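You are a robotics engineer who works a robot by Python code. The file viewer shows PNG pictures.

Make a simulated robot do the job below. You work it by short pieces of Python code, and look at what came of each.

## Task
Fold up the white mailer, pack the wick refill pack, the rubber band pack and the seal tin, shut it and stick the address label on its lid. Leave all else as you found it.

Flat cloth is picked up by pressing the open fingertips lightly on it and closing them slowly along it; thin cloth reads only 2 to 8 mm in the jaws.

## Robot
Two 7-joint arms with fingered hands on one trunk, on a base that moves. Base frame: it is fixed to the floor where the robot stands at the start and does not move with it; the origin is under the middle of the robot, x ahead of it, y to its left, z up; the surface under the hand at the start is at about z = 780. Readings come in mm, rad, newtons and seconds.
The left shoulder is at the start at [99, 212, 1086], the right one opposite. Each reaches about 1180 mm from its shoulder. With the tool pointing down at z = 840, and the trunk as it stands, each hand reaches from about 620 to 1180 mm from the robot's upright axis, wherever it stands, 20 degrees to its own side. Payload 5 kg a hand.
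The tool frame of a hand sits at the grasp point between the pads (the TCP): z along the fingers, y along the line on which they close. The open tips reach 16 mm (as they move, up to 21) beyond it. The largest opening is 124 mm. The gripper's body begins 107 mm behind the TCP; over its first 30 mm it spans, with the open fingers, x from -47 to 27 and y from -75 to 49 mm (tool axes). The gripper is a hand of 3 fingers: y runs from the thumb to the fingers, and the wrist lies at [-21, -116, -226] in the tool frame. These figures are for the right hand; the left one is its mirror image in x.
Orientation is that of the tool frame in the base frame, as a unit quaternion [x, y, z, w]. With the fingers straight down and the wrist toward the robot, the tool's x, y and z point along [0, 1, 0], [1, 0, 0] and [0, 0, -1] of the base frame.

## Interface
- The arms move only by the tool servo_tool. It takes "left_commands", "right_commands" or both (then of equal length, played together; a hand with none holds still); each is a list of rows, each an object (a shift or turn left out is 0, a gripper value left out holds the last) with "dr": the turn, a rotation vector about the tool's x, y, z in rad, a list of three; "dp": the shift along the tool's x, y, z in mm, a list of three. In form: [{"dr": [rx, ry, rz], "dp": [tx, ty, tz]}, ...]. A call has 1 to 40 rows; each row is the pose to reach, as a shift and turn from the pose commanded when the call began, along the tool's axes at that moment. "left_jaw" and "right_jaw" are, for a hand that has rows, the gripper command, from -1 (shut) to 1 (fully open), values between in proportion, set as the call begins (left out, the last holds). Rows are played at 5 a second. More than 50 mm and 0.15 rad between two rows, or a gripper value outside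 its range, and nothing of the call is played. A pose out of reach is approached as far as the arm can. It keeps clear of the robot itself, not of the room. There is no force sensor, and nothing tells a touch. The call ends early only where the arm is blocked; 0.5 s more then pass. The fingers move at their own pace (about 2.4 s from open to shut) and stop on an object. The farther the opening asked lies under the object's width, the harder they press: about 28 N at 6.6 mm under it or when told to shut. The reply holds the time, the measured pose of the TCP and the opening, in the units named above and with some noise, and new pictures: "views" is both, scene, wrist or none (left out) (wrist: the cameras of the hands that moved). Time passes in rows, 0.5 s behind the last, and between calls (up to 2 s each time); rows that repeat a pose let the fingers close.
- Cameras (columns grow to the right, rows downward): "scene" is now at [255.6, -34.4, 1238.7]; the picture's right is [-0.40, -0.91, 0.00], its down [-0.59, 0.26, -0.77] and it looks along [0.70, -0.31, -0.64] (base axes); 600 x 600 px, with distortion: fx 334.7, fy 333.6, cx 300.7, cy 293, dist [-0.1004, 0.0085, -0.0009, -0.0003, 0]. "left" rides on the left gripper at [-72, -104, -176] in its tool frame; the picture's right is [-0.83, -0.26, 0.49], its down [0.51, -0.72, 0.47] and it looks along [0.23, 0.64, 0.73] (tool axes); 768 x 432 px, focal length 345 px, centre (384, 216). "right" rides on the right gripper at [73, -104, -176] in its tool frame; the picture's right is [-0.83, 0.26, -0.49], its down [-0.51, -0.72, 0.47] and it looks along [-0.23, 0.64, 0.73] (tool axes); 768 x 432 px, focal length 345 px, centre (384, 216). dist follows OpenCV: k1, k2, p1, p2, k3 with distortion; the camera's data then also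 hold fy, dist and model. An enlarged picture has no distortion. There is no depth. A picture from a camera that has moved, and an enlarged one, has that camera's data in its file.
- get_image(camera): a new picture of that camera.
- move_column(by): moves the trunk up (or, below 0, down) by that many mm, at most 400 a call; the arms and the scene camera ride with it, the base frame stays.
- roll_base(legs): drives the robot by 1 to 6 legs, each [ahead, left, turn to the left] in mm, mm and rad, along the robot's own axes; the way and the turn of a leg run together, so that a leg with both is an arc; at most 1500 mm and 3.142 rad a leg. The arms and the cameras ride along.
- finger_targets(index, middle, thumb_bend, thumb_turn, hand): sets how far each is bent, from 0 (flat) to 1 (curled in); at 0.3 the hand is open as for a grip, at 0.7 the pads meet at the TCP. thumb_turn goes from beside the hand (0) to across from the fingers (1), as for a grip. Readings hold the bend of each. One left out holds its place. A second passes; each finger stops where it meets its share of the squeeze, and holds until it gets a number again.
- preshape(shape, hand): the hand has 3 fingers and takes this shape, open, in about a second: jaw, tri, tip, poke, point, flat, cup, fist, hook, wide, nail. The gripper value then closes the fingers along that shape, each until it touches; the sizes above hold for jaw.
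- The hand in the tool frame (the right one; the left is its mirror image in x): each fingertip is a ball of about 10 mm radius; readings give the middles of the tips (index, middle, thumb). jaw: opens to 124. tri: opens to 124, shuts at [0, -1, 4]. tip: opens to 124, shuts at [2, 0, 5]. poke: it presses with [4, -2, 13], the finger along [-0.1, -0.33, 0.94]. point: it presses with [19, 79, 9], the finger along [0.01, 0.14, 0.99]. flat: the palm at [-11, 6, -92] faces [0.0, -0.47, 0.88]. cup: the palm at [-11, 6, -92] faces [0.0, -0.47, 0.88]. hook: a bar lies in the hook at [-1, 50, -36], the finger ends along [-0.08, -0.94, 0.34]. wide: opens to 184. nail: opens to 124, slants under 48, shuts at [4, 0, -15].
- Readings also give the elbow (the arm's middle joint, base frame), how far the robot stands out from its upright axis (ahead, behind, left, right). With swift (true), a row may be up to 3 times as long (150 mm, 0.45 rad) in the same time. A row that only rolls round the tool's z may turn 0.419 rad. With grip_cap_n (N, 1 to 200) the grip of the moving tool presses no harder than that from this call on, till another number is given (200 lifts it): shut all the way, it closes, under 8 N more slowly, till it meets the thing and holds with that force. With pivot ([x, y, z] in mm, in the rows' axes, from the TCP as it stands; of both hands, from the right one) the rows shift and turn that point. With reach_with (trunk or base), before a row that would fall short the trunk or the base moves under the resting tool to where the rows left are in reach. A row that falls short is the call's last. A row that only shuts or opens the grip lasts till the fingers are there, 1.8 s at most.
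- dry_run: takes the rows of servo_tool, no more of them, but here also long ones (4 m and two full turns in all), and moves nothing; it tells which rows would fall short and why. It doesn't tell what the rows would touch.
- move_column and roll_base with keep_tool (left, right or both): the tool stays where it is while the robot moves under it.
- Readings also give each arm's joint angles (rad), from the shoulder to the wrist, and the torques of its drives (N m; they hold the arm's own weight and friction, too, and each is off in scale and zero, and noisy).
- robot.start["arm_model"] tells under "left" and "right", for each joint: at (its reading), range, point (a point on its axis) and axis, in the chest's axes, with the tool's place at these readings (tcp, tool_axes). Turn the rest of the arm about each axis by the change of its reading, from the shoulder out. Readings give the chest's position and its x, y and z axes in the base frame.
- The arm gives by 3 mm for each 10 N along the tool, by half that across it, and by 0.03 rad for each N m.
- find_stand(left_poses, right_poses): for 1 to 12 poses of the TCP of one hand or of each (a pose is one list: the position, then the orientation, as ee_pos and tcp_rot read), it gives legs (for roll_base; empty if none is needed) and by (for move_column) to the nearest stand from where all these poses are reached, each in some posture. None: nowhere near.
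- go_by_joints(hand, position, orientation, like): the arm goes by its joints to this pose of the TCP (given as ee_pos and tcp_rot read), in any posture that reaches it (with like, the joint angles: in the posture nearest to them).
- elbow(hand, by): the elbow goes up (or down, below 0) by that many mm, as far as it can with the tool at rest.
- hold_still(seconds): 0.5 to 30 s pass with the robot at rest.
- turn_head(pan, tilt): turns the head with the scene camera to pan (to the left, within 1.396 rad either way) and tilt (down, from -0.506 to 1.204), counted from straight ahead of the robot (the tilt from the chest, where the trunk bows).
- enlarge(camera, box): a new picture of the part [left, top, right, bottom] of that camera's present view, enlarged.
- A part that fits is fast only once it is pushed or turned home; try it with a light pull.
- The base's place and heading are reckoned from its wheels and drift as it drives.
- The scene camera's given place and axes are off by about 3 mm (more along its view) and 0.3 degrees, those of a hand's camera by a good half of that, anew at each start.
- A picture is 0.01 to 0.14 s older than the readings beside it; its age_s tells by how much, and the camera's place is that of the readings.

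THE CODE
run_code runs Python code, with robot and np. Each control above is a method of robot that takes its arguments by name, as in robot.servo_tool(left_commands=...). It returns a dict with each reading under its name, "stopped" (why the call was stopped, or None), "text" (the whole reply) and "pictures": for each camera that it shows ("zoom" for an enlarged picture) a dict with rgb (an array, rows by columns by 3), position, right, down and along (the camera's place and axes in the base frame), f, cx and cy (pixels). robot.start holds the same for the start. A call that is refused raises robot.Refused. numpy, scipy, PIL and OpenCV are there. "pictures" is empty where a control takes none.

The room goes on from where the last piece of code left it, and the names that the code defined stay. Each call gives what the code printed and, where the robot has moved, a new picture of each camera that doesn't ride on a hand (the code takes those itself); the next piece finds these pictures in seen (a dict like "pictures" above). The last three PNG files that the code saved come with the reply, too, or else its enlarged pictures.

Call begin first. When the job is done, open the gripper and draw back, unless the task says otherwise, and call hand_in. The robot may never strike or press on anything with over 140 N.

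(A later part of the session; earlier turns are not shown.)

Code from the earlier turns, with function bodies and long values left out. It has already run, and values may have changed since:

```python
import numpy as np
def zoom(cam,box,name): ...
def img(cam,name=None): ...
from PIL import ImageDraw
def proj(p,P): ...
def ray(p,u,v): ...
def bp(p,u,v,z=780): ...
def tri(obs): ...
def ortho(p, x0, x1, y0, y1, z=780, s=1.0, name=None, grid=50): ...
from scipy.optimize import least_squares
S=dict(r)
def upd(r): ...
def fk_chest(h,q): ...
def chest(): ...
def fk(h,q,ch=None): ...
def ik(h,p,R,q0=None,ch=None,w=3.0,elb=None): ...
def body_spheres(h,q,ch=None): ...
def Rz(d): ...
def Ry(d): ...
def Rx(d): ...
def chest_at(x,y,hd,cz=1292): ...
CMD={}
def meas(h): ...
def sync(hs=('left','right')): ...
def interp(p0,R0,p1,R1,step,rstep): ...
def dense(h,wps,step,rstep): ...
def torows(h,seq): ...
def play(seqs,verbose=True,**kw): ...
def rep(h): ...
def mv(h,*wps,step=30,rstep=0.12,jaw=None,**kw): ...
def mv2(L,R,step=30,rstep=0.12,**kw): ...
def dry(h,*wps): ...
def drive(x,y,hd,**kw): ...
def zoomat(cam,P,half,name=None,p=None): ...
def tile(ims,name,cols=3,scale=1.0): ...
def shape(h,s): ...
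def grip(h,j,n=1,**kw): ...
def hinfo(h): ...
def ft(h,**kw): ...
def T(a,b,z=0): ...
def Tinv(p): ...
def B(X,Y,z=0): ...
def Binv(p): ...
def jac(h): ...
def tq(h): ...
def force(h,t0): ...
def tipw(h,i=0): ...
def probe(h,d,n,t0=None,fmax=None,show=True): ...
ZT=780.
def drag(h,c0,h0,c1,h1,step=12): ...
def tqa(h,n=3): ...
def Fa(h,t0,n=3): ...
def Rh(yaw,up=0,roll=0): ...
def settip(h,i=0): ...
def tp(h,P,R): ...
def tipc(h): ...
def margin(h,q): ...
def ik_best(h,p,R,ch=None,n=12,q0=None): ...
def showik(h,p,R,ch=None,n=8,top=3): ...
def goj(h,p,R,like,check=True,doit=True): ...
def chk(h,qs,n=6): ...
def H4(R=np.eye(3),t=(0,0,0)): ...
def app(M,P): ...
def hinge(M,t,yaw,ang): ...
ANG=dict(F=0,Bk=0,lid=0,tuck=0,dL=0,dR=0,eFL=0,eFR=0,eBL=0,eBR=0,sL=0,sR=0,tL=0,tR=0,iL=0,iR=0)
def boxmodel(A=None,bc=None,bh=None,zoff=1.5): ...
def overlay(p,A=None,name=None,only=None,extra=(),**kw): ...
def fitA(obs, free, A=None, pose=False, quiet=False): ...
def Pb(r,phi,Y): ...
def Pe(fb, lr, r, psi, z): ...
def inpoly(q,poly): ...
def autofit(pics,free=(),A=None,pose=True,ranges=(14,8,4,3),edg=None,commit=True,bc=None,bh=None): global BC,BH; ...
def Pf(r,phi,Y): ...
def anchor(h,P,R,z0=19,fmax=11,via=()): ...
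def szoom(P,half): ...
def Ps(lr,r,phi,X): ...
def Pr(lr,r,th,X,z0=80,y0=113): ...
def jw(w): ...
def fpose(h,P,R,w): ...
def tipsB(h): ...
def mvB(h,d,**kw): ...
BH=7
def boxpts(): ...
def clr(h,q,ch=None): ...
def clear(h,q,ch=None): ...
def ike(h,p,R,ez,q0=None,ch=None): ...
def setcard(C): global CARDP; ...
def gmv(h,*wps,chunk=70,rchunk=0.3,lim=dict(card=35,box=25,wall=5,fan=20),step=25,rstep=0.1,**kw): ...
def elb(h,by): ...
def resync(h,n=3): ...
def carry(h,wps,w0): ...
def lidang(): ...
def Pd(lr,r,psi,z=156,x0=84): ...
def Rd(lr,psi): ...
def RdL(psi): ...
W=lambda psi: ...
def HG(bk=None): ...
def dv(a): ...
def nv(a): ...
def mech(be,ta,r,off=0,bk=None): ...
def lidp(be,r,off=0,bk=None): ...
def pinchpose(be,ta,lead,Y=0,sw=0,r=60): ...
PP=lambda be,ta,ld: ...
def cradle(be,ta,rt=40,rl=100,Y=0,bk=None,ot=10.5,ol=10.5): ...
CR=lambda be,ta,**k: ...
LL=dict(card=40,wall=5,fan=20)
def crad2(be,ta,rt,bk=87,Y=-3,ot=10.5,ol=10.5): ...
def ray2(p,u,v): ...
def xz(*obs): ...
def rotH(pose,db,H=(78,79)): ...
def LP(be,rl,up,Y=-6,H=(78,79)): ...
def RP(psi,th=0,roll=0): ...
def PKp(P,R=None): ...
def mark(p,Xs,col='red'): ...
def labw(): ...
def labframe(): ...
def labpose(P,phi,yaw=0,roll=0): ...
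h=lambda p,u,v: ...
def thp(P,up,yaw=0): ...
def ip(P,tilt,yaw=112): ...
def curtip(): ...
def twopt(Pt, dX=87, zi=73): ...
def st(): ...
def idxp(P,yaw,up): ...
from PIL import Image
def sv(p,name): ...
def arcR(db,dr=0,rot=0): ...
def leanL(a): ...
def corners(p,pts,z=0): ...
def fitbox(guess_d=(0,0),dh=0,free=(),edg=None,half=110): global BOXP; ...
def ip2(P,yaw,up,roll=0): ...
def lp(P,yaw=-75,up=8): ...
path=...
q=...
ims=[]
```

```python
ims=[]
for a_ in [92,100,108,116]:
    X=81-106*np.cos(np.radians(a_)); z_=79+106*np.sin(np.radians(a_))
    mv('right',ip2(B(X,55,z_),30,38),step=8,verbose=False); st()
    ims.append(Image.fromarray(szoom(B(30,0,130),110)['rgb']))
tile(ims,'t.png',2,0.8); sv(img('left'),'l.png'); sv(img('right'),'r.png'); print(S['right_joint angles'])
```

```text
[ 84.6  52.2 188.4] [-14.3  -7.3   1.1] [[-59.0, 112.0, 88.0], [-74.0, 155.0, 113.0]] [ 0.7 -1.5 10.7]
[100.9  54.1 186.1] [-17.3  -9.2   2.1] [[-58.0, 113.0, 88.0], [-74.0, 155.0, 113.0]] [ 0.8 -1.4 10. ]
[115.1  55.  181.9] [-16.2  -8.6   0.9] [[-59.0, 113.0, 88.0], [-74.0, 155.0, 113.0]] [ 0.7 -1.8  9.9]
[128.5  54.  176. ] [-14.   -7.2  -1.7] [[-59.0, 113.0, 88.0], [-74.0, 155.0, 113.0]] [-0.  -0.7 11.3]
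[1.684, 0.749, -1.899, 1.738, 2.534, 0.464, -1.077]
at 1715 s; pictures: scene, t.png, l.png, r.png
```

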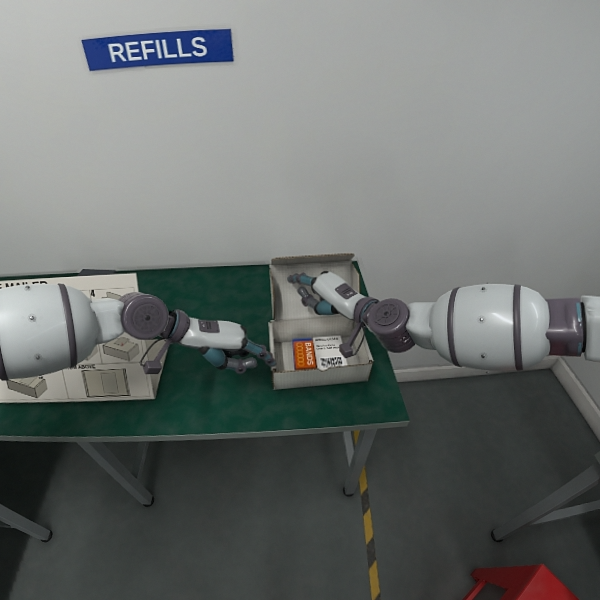

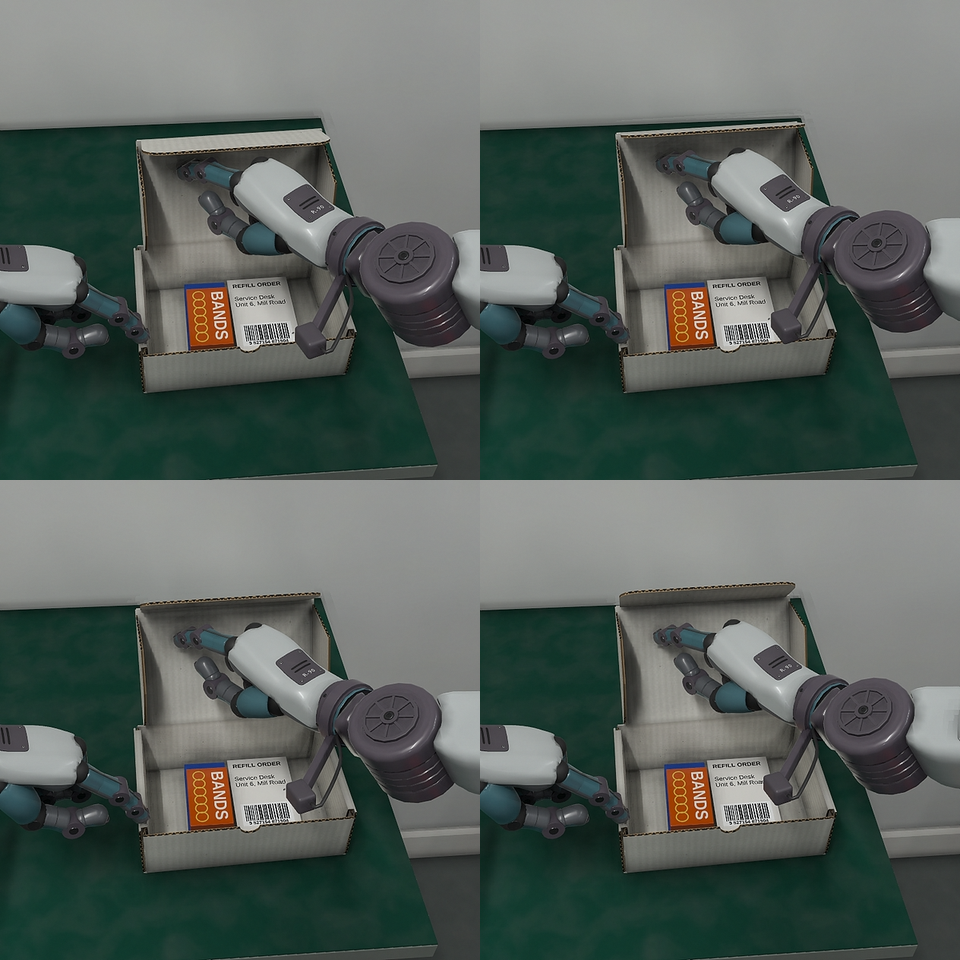

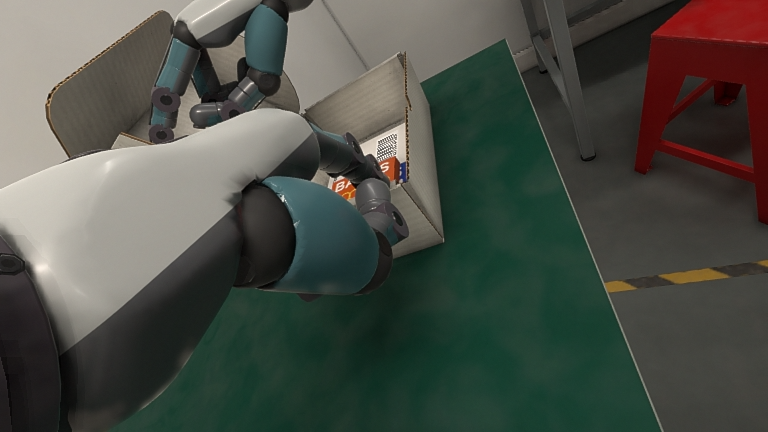

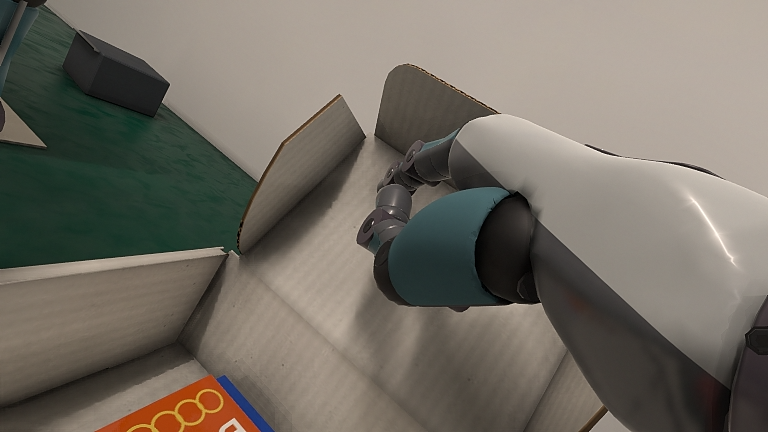

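```python
def arcp(a_,r=106,Y=55,up=36): return ip2(B(81-r*np.cos(np.radians(a_)),Y,79+r*np.sin(np.radians(a_))),30,up)
for a_ in [124,130,135]:
    mv('right',arcp(a_),step=8,verbose=False); st()
sv(img('right'),'r.png')
mv('right',arcp(125),arcp(110),arcp(95),arcp(80,104),arcp(65,104,50,40),step=10,verbose=False)
z=szoom(B(30,0,130),130); sv(z,'z.png'); sv(img('left'),'l.png'); st()
```

```text
[142.   53.5 170.8] [-18.7  -9.2   2.4] [[-59.0, 113.0, 88.0], [-74.0, 155.0, 113.0]] [ 0.5 -0.6 10.9]
[151.3  52.7 161.8] [-14.   -6.2  -1.3] [[-59.0, 113.0, 88.0], [-74.0, 155.0, 113.0]] [ 0.5 -0.8 11.1]
[158.1  52.9 156.7] [-14.9  -6.3  -1.2] [[-59.0, 113.0, 88.0], [-74.0, 155.0, 113.0]] [ 0.9 -1.3 10.3]
[ 39.8  48.  172.5] [-12.6  -7.1   3.4] [[-57.0, 112.0, 88.0], [-74.0, 156.0, 113.0]] [ 0.2 -0.3 10.6]
at 1721 s; pictures: scene, r.png, z.png, l.png
```

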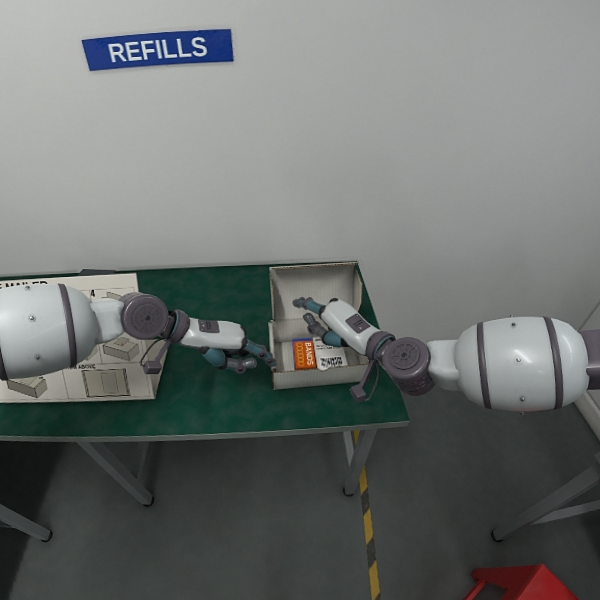

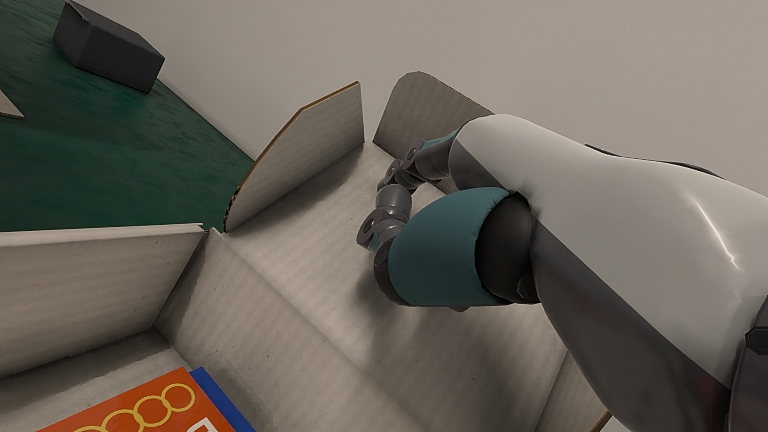

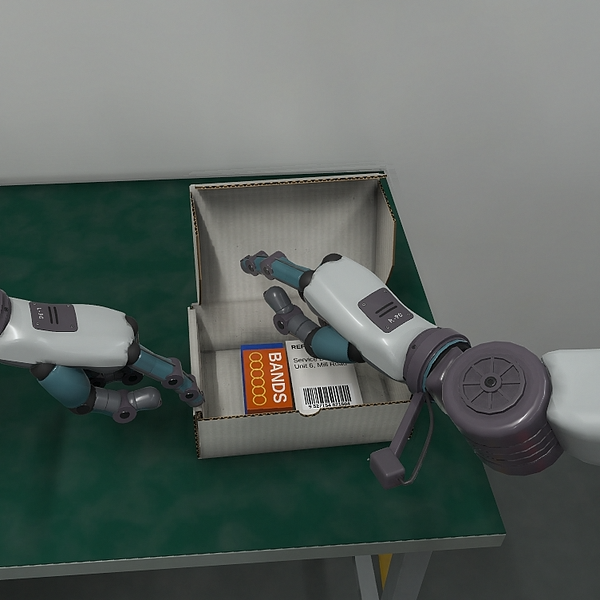

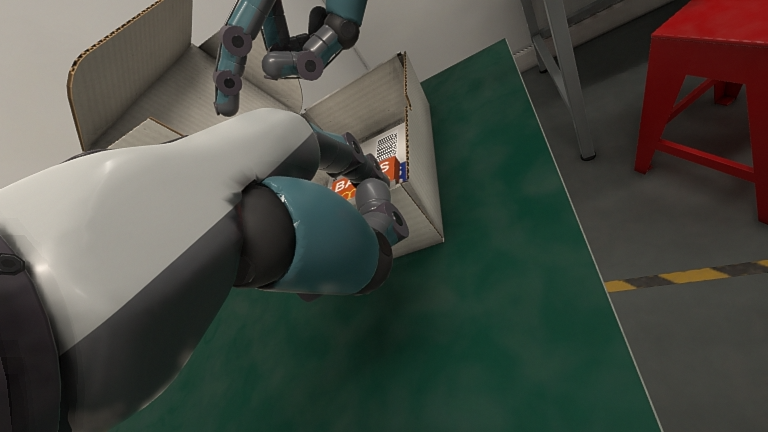

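```python
gmv('right',ip2(B(-40,35,170),45,25),ip2(B(-70,10,165),65,10),ip(B(-70,0,150),15,90),lim=LL)
z=szoom(B(30,0,130),130)
autofit([z],free=['lid','tuck'],A={'lid':-15,'tuck':77},edg={'front':[0,1,2,3],'sL':[1,3],'sR':[1],'lid':[1,2,3],'tuck':[3],'dR':[3,4,5]},ranges=(10,6,3))
overlay(z,ANG,'c.png',only=['lid','tuck','front','s','d'])
za=szoom(B(0,-10,20),45); sv(za,'a.png'); pr=img('right'); sv(pr,'r.png')
```

```text
right pos [ 631.4 -745.7  936.6] err [ 2.9 -1.   1.8] rerr [ 5.  1. -2.] w 119.1 clr card 409 fing, box 50 fing, fan 239 upper, wall 455 wrist, table 192 thumb q [2.13, 0.84, -2.18, 1.84, 2.12, -0.5, -1.19]
elbow [374.1, -1185.1, 1357.6]
fit {'lid': -12.5, 'tuck': 70.0} [ 669.8 -661.6   10. ] n 212 med 0.32
at 1727 s; pictures: scene, c.png, a.png, r.png
```

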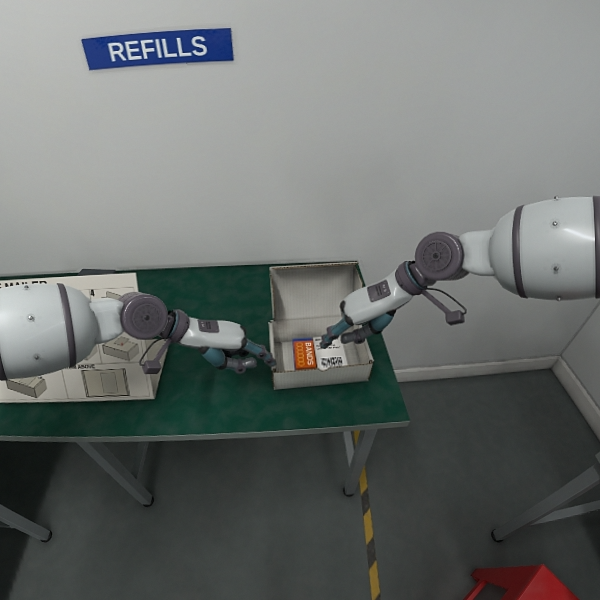

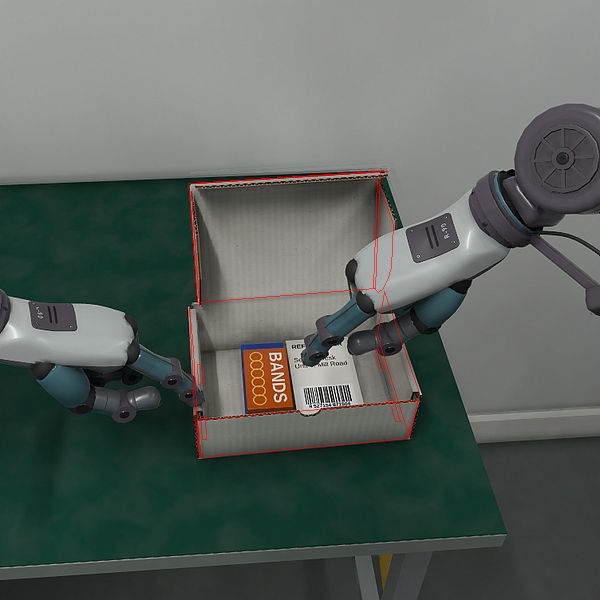

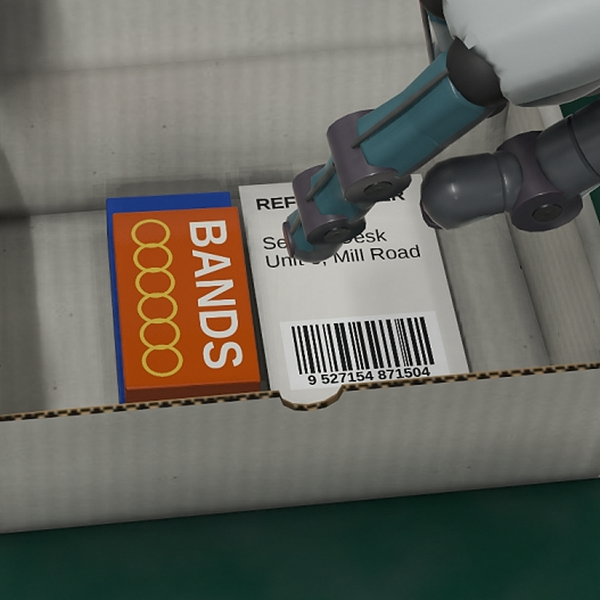

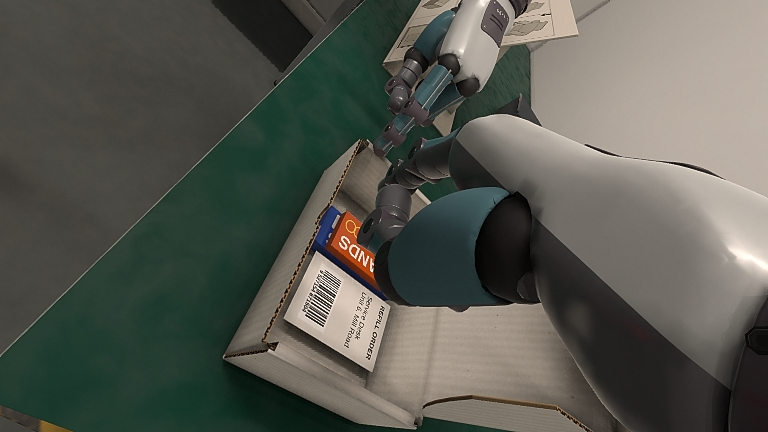

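```python
zb=robot.enlarge(camera='right',box=[210,195,470,385])['pictures']['zoom']; sv(zb,'b.png')
for n,uv in [('labBL',(239,186)),('labBR',(421,175)),('labR',(468,372)),('labL',(268,388)),('wickBL',(106,198)),('wickBR',(231,192))]:
    print(n,Binv(bp(za,*uv,ZT+19.5)).round(1))
for n,uv in [('bandBL',(113,212)),('bandBR',(238,207)),('bandFL',(125,388)),('bandFR',(259,382))]:
    print(n,Binv(bp(za,*uv,ZT+35.8)).round(1))
```

```text
labBL [63.1  2.8 19.5]
labBR [ 60.9 -72.3  19.5]
labR [-37.7 -70.4  19.5]
labL [-36.8   5.5  19.5]
wickBL [62.5 57.4 19.5]
wickBR [60.2  6.5 19.5]
bandBL [40.9 56.3 35.8]
bandBR [38.2  7.  35.8]
bandFL [-42.9  59.7  35.8]
bandFR [-45.5  10.7  35.8]
at 1727 s; pictures: b.png
```

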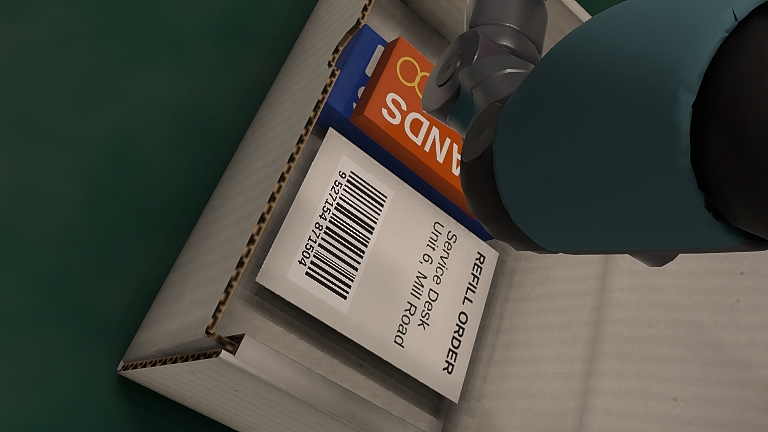

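```python
for n,a,b in [('labBR',(421,175),(457,403)),('barTL',(292,325),(387,196)),('barTR',(429,317),(346,299)),('bandFR',(259,382),(361,116)),('bandFL',(125,388),(399,37))]:
    X,r=tri([(za,*a),(zb,*b)]); print(n,Binv(X).round(1),r)
for n,uv in [('labFL',(331,127)),('labFR',(257,282)),('labBR',(457,403)),('labBL',(498,252)),('wickFR',(324,103)),('wickFL',(366,25))]:
    print(n,Binv(bp(zb,*uv,ZT+19.5)).round(1))
```

```text
labBR [ 65.  -72.8  18.2] [2.2 2.2]
barTL [-7.  -7.8 19.1] [1.3 1.3]
barTR [ -9.3 -60.5  20.8] [2. 2.]
bandFR [-41.4  10.3  31.7] [1. 1.]
bandFL [-40.5  59.6  33.5] [0.6 0.6]
labFL [-46.    4.7  19.5]
labFR [-46.3 -71.9  19.5]
labBR [ 66.7 -72.7  19.5]
labBL [67.1  3.6 19.5]
wickFR [-54.2  12.7  19.5]
wickFL [-52.5  64.3  19.5]
at 1727 s; pictures: none, as the robot has not moved
```

```python
mv('right',ip(B(-10,-10,110),10,90),ip(B(0,-9,60),10,90),ip(B(0,-8,37),10,90),step=15,verbose=False)
t0R=tqa('right'); st()
ims=[Image.fromarray(szoom(B(0,20,20),45)['rgb'])]
mv('right',ip(B(0,13,36),10,90),step=5,verbose=False); st()
za=szoom(B(0,20,20),45); ims.append(Image.fromarray(za['rgb']))
tile(ims,'t.png',2,0.9); sv(img('left'),'l.png')
```

```text
[  2.2 -11.8  37.4] [-0.2  0.2  0.2] [[-60.0, 116.0, 88.0], [-75.0, 159.0, 113.0]] [ 0.8 -0.7 10.2]
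[ 3.4  9.6 37.8] [ 0.1  0.8 -0.8] [[-60.0, 115.0, 88.0], [-75.0, 159.0, 113.0]] [ 0.6 -1.1 10.4]
at 1733 s; pictures: scene, t.png, l.png
```

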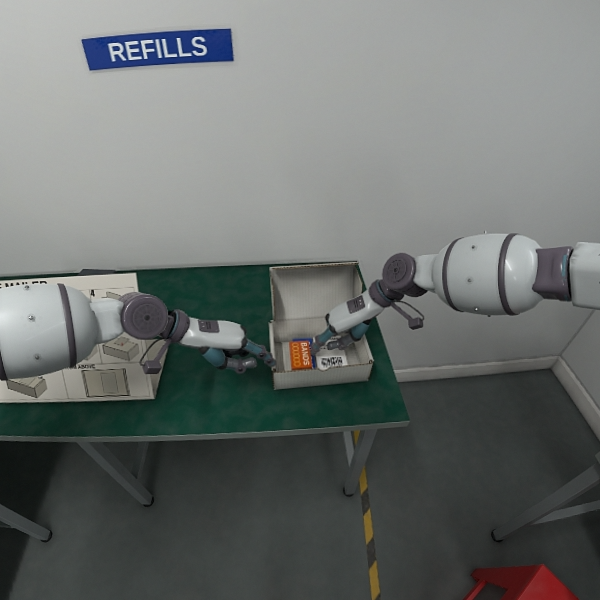

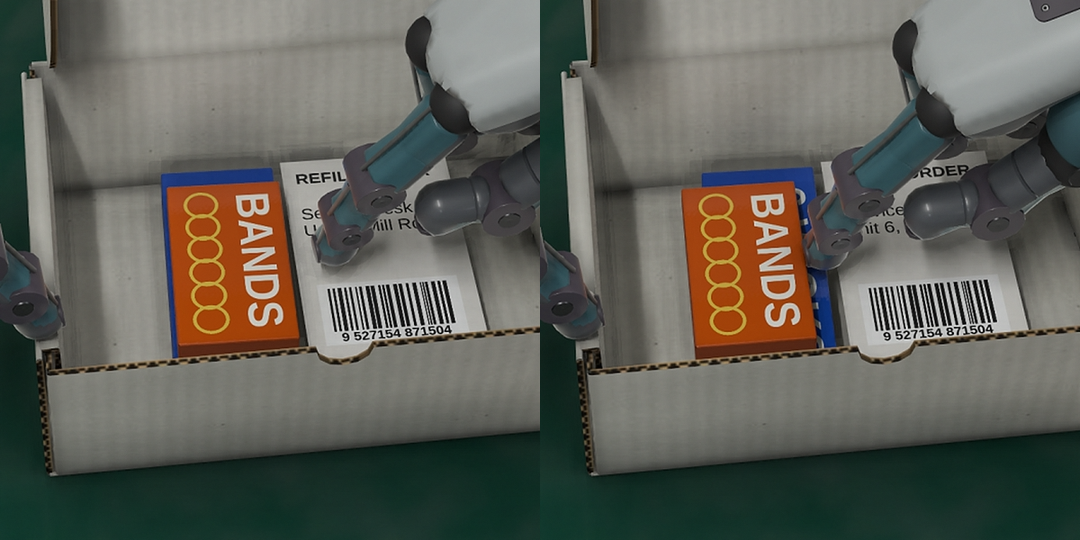

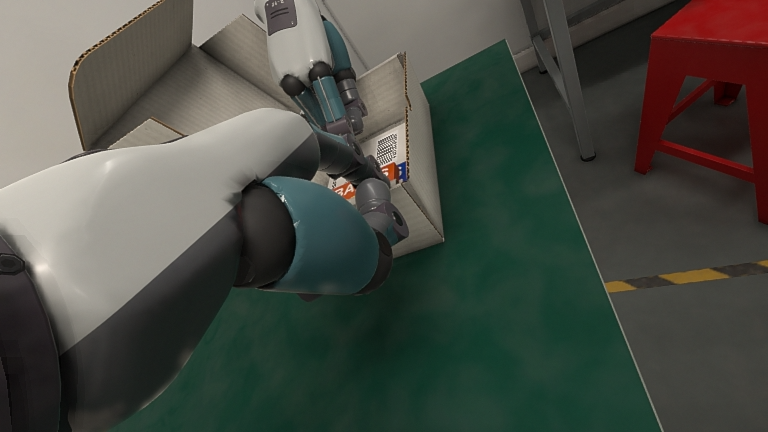

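```python
mv('right',ip(B(0,18,36),10,90),step=5,verbose=False)
t0R=tqa('right')
probe('right',[0,0,-1.5],9,t0=t0R,fmax=2.2)
st()
ims=[]
for k in range(2):
    mvB('right',[0,12,0],step=4,verbose=False); st()
    za=szoom(B(0,20,20),45); ims.append(Image.fromarray(za['rgb']))
tile(ims,'t.png',2,0.9)
```

```text
[ 698.4 -717.   817.7] [ 2.5 -0.7  0.6] F [ 0.8  0.1 -2.5] tips z [814.6 889.2 847.9] 119.1
[ 698.4 -717.   816.2] [ 2.7 -0.4  0.4] F [-0.2  0.3 -1.7] tips z [812.9 887.5 846.2] 119.1
[ 698.4 -717.   814.7] [ 3.2 -1.2  1.5] F [ 0.3  0.2 -2.1] tips z [812.5 887.1 845.8] 119.1
[ 698.4 -717.   813.2] [ 1.8 -1.   1.2] F [ 0.5  0.6 -1.1] tips z [810.7 885.3 844. ] 119.1
[ 698.4 -717.   811.7] [ 2.2 -1.8  1.9] F [-0.3  0.6  1.1] tips z [810.  884.5 843.2] 119.1
[ 698.4 -717.   810.2] [ 2.7 -1.5  4. ] F [ 0.5 -0.9  3.2] tips z [812.3 885.1 844. ] 119.1
[ 2.7 17.1 32.3] [ 0.3 -1.   3.2] [[-59.0, 116.0, 87.0], [-75.0, 159.0, 113.0]] [ 0.2 -0.8 10.6]
[ 0.9 30.3 31.8] [-0.5 -1.8  4.1] [[-61.0, 117.0, 87.0], [-75.0, 159.0, 113.0]] [ 1.  -0.6  9.9]
[ 2.6 40.9 31.3] [-1.   0.   1.3] [[-60.0, 115.0, 88.0], [-75.0, 159.0, 113.0]] [ 0.5 -0.4  9.7]
at 1740 s; pictures: scene, t.png
```

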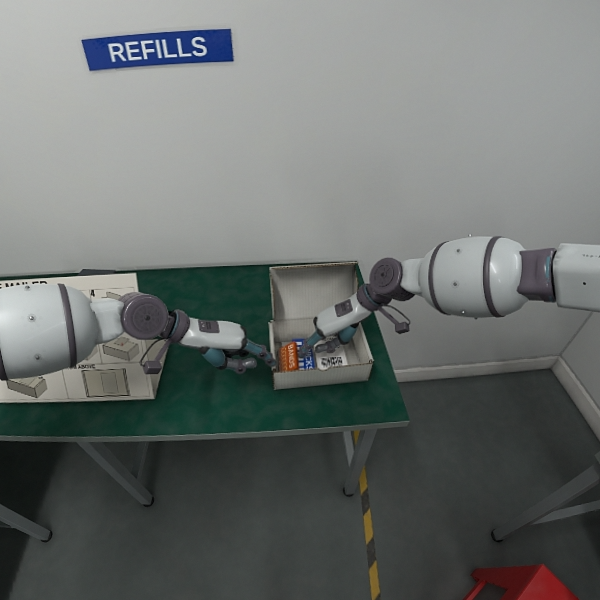

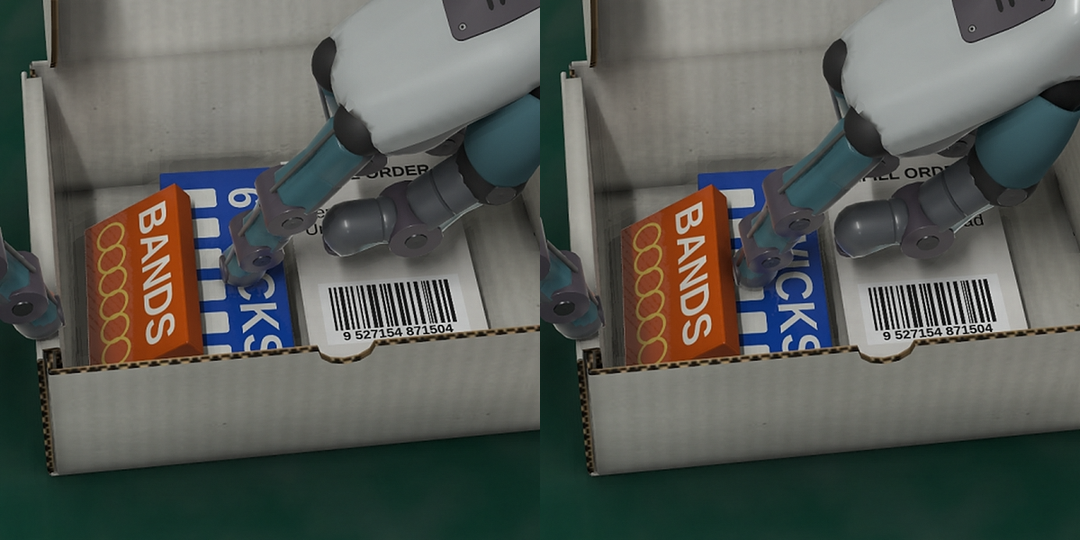

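```python
mv('right',ip(B(0,30,45),10,90),ip(B(-30,10,110),10,90),step=15,verbose=False)
za=szoom(B(0,55,20),35); sv(za,'a.png')
pr=img('right'); sv(pr,'r.png')
zl=zoomat('left',B(0,60,20),60); sv(zl,'l.png')
```

```text
at 1742 s; pictures: scene, a.png, r.png, l.png
```

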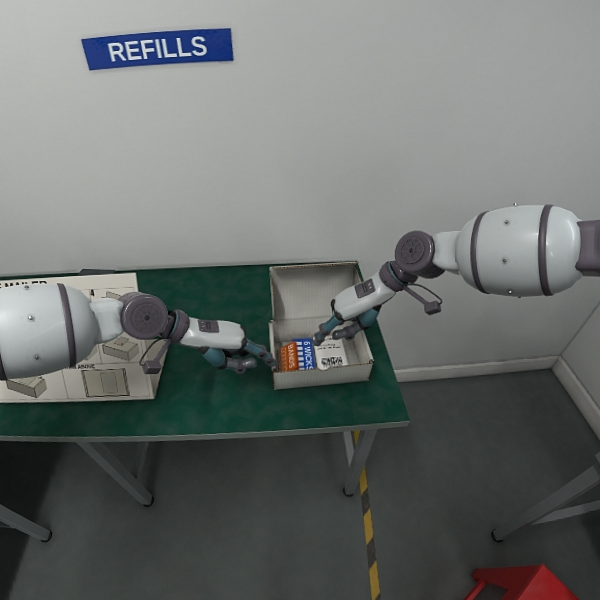

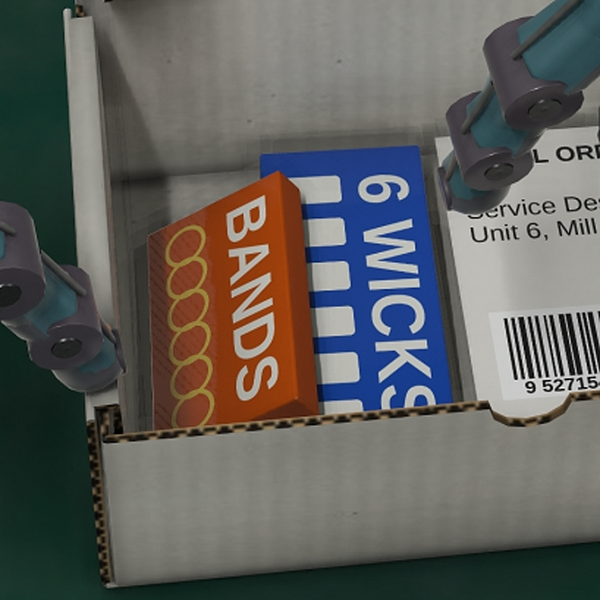

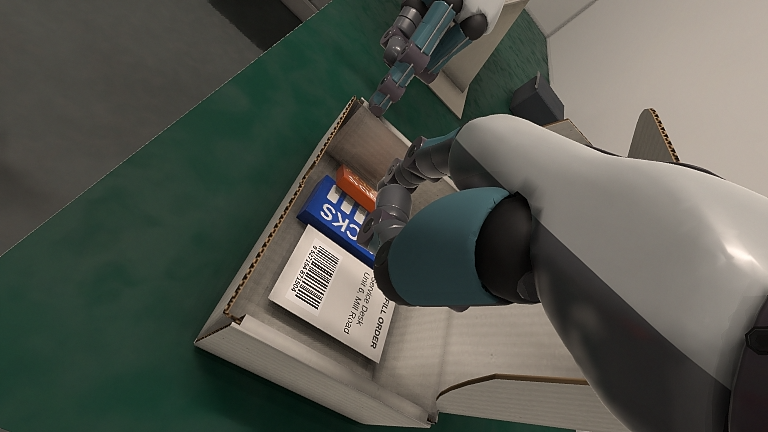

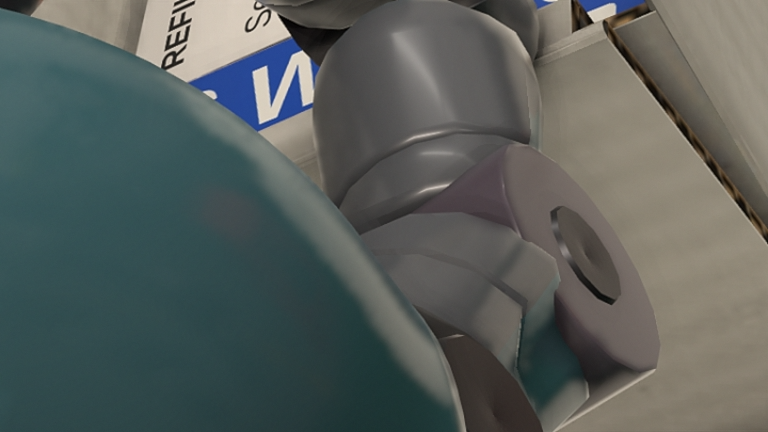

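```python
obs=[((1,-1,1),(280,171)),((-1,-1,1),(299,400)),((1,1,1),(148,234)),((1,-1,-1),(300,190)),((-1,-1,-1),(318,415))]
def bandpts(x,s): return B(x[0],x[1],x[2])+Rz(BH+x[3])@Rx(-x[4])@(np.array(s)*[41.5,25,7])
def f(x):
    r=[proj(za,bandpts(x,s))-np.array(uv) for s,uv in obs]
    return np.r_[np.concatenate(r),3*(Binv(bandpts(x,(0,1,-1)))[2]-3)]
s=least_squares(f,[0,75,20,0,25]); print(s.x,s.fun.round(1))
for c in [(1,1,1),(-1,1,1),(1,-1,1),(-1,-1,1),(-1,-1,-1),(-1,1,-1)]: print(c,Binv(bandpts(s.x,c)).round(1))
BAND=s.x
for n,uv in [('wickBL',(260,154)),('wickBR',(418,146)),('wickR',(451,403)),('labBL',(435,138)),('labL',(477,399))]: print(n,Binv(bp(za,*uv,ZT+20)).round(1))
```

```text
[-4.3 73.3 22.5 -2.2 33.4] [-1.3 -2.  -4.1 -4.9 -3.3  0.7  4.3  2.8  4.3  3.4 -0.3]
(1, 1, 1) [38.2 96.4 14.6]
(-1, 1, 1) [-44.8  99.6  14.6]
(1, -1, 1) [36.5 54.7 42.1]
(-1, -1, 1) [-46.4  57.9  42.1]
(-1, -1, -1) [-46.7  50.2  30.4]
(-1, 1, -1) [-45.1  92.    2.9]
wickBL [62.3 58.4 20. ]
wickBR [60.2  8.5 20. ]
wickR [-37.9  11.8  20. ]
labBL [62.9  2.7 20. ]
labL [-37.3   4.1  20. ]
at 1742 s; pictures: none, as the robot has not moved
```

```python
p,R=CMD['left']
gmv('left',(p+[0,0,40],R),(p+[-10,60,160],R),lim=LL)
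gmv('right',ip(B(-60,10,170),5,90),lim=LL)
p,R=CMD['right']
RB=Rh(BH-2,0,8); print(Rz(-BH)@RB)
gmv('right',(B(-70,-20,180),Rh(BH+45,0,4)),(B(-70,50,170),RB),lim=LL)
shape('right','tip'); grip('right',jw(90),4)
print(S['right_fingertips'],S['right_gripper_width'],S['right_bend'])
sv(szoom(B(-30,40,130),120),'z.png'); sv(img('right'),'r.png')
```

```text
left pos [ 566.5 -421.  1009.8] err [-0.1 -2.3 -0.4] rerr [ 0. -0. -2.] w 119.1 clr card 136 thumb, box 165 fing, fan 895 fing, wall 444 palm, table 260 thumb q [1.83, 1.16, -1.66, 1.95, 1.9, -0.73, -0.63]
elbow [181.0, -12.5, 1287.2]
right pos [ 644.2 -735.7  954.2] err [ 3.3 -0.4  2.6] rerr [ 2.  3. -5.] w 119.1 clr card 400 fing, box 68 fing, fan 257 upper, wall 408 wrist, table 211 thumb q [2.1, 0.77, -2.1, 1.69, 2.28, -0.72, -1.22]
elbow [396.2, -1155.9, 1359.1]
[[ 0.   1.   0. ]
 [ 1.  -0.   0.1]
 [ 0.1  0.  -1. ]]
right pos [ 594.7 -624.6  951.9] err [ 2.5 -0.1  1.9] rerr [ 1. -3. -2.] w 119.1 clr card 339 fing, box 67 fing, fan 269 upper, wall 421 fing, table 209 thumb q [1.95, 0.66, -1.93, 2.09, 0.72, -1.1, 1.7]
elbow [425.8, -1116.3, 1306.7]
[[0.2, 52.9, 4.7], [-12.9, -4.1, -56.9], [0.2, -55.2, 3.8]] 92.0 [0.4, 0.93, 0.41, 0.99]
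at 1756 s; pictures: scene, z.png, r.png
```

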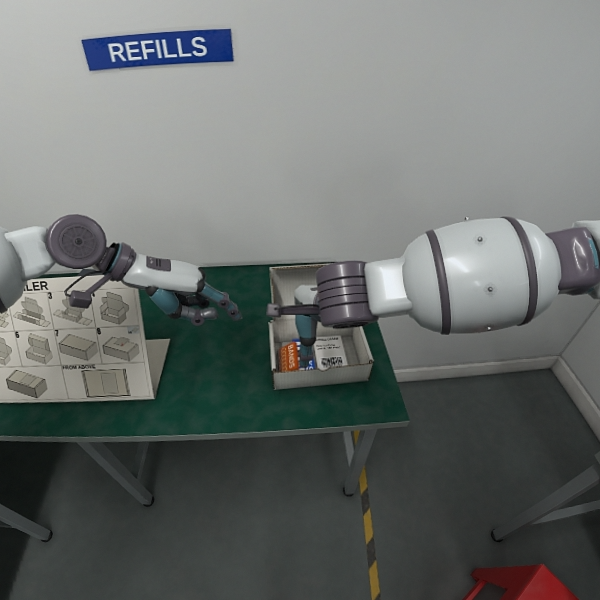

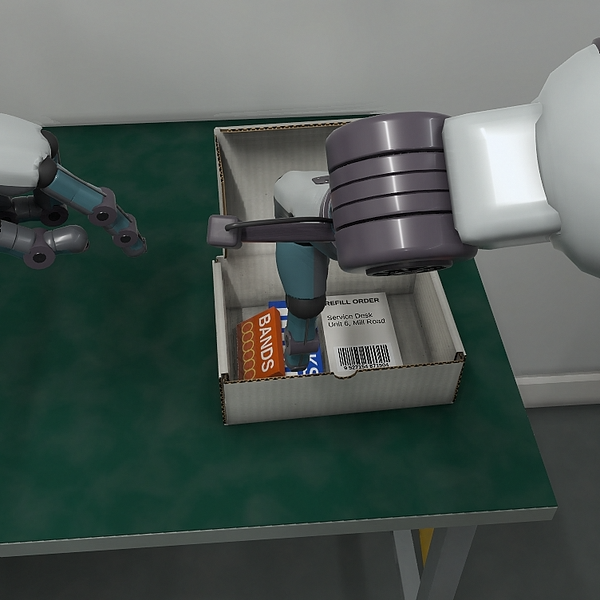

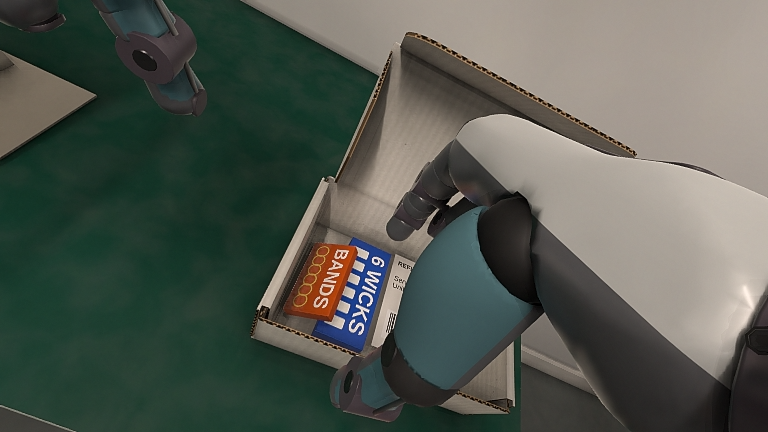

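```python
zb=robot.enlarge(camera='right',box=[250,225,410,355])['pictures']['zoom']
im=Image.fromarray(zb['rgb']); dr=ImageDraw.Draw(im)
for c in [(1,1,1),(-1,1,1),(1,-1,1),(-1,-1,1),(-1,-1,-1),(-1,1,-1)]:
    u,v=proj(zb,bandpts(BAND,c)); dr.ellipse([u-3,v-3,u+3,v+3],outline=(0,255,0))
im.save('b.png')
def ctr(P,R): return (np.array(P,float)-R@np.array([0,-1,4.3]),R)
mv('right',ctr(B(-40,70,115),RB),ctr(B(-6,74,98),RB),step=15,verbose=False)
print(tipsB('right').round(1))
sv(img('right'),'r.png'); sv(szoom(B(0,60,80),60),'z.png')
```

```text
[[ 49.9  70.4  98.8]
 [ -7.8  50.7 157.9]
 [-58.1  73.8  99.7]]
at 1758 s; pictures: scene, b.png, r.png, z.png
```

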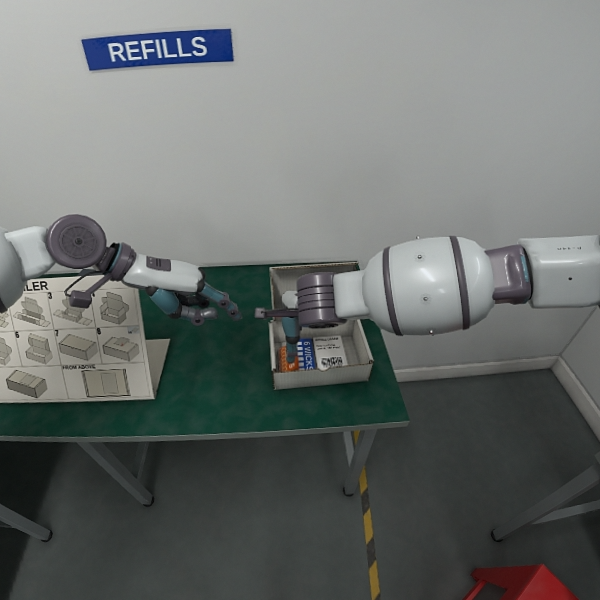

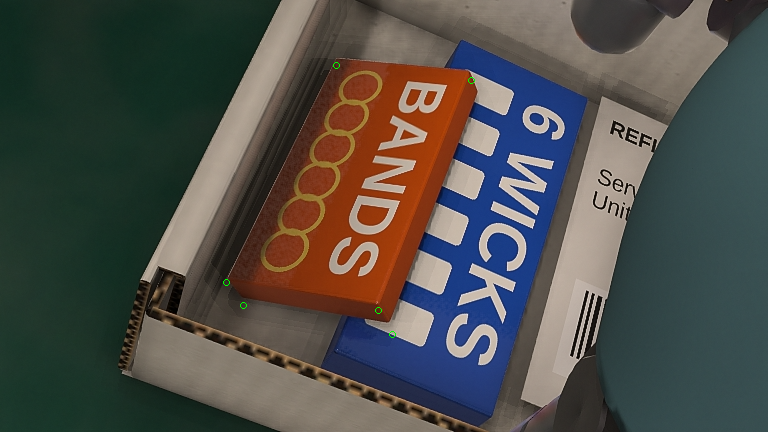

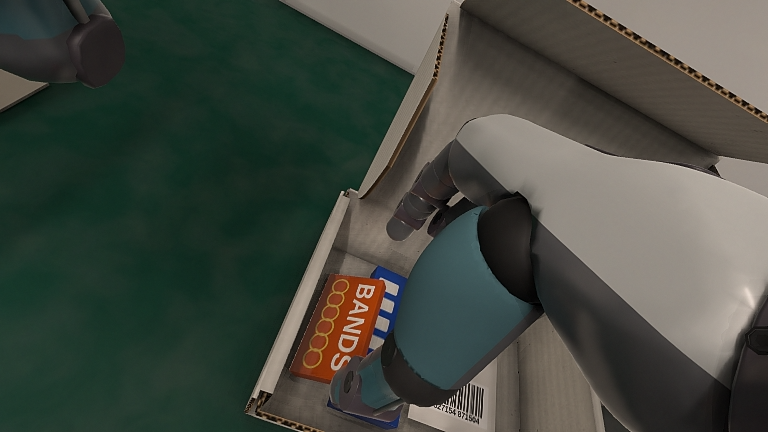

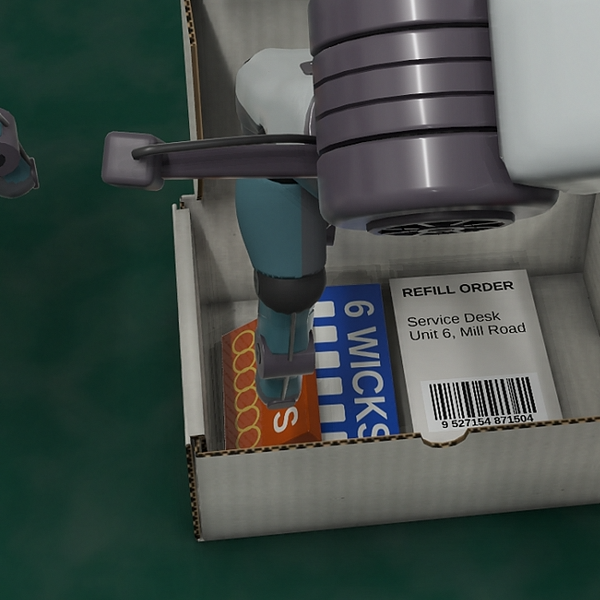

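```python
mv('right',ctr(B(-4.5,75,60),RB),step=10,verbose=False); t0R=tqa('right')
mv('right',ctr(B(-4.5,75,35),RB),step=8,verbose=False); st()
mv('right',ctr(B(-4.5,75,21),RB),step=5,verbose=False); st()
print(tipsB('right').round(1))
sv(img('right'),'a.png')
grip('right',-1,10,grip_cap_n=7); print(S['right_gripper_width'],tipsB('right').round(1))
sv(img('right'),'r.png'); sv(szoom(B(0,60,60),60),'z.png')
```

```text
[50.7 71.2 36.3] [-0.4 -0.4  1.6] [[-57.0, 177.0, 240.0], [-73.0, 219.0, 267.0]] [-1.6  2.9  3.5]
[52.4 72.  22.4] [-0.  -0.4  0.7] [[-57.0, 177.0, 240.0], [-72.0, 219.0, 267.0]] [-1.5  2.7  3. ]
[[ 52.4  72.   22.4]
 [ -5.5  52.4  81.4]
 [-55.7  75.6  23. ]]
79.7 [[ 50.   71.7  22.2]
 [ -5.4  50.5  95.1]
 [-50.6  74.8  22.9]]
at 1765 s; pictures: scene, a.png, r.png, z.png
```

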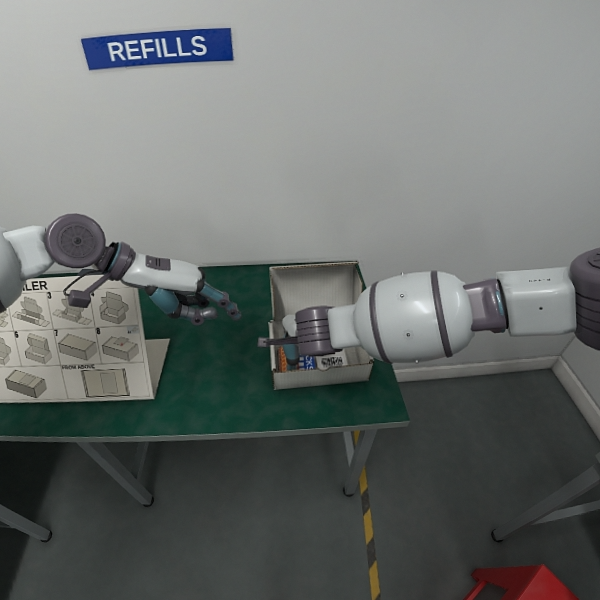

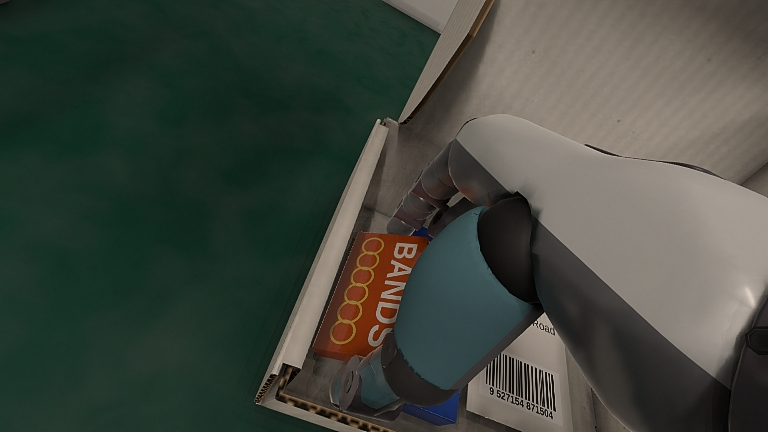

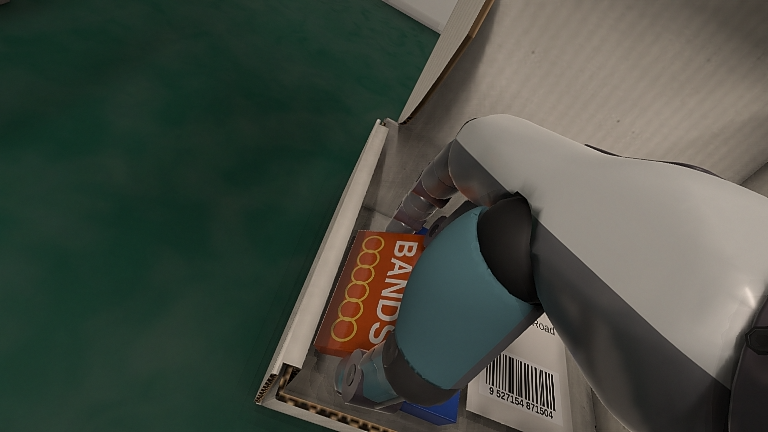

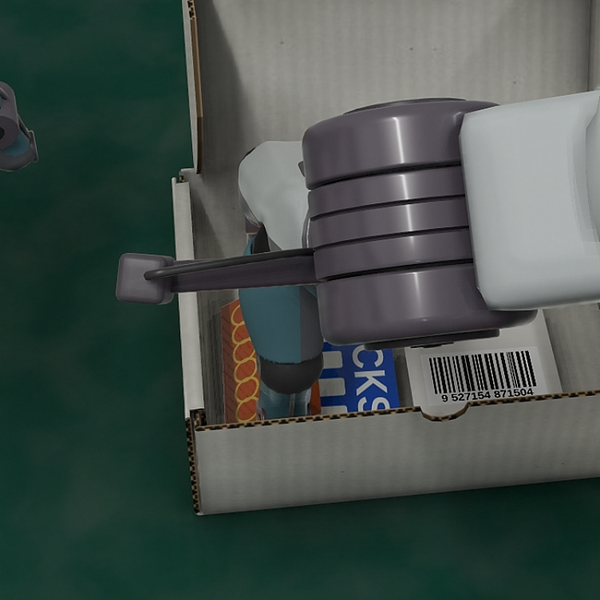

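```python
RB2=Rh(BH-2,0,38)
q,e=ik('right',*ctr(B(-2,47,32),RB2),w=1); print(q.round(2),e,clear('right',q))
mv('right',ctr(B(-4.5,72,50),RB),step=8,verbose=False)
a=img('right')
gmv('right',ctr(B(-3,56,50),Rh(BH-2,0,23)),ctr(B(-2,47,46),RB2),lim=LL,step=10,rstep=0.07)
print(S['right_gripper_width'],tipsB('right').round(1))
tile([Image.fromarray(a['rgb']),Image.fromarray(img('right')['rgb'])],'t.png',1,1); sv(szoom(B(0,50,40),50),'z.png')
```

```text
[ 1.6  0.7 -1.8  1.7  0.5 -0.4  1.8] 0.0037213467532204677 card 371 thumb, box -43 palm, fan 165 upper, wall 355 fing, table 57 fing
right pos [ 662.3 -620.8  831.2] err [ 1.3 -2.7  1.8] rerr [ 4. -1.  1.] w 79.0 clr card 374 thumb, box -40 palm, fan 168 upper, wall 353 fing, table 73 fing q [1.59, 0.75, -1.81, 1.75, 0.48, -0.4, 1.83]
elbow [382.2, -1146.6, 1176.6]
79.0 [[ 50.5  42.7  47.1]
 [ -5.1 -12.6  98.9]
 [-50.1  45.3  47.7]]
at 1769 s; pictures: scene, t.png, z.png
```

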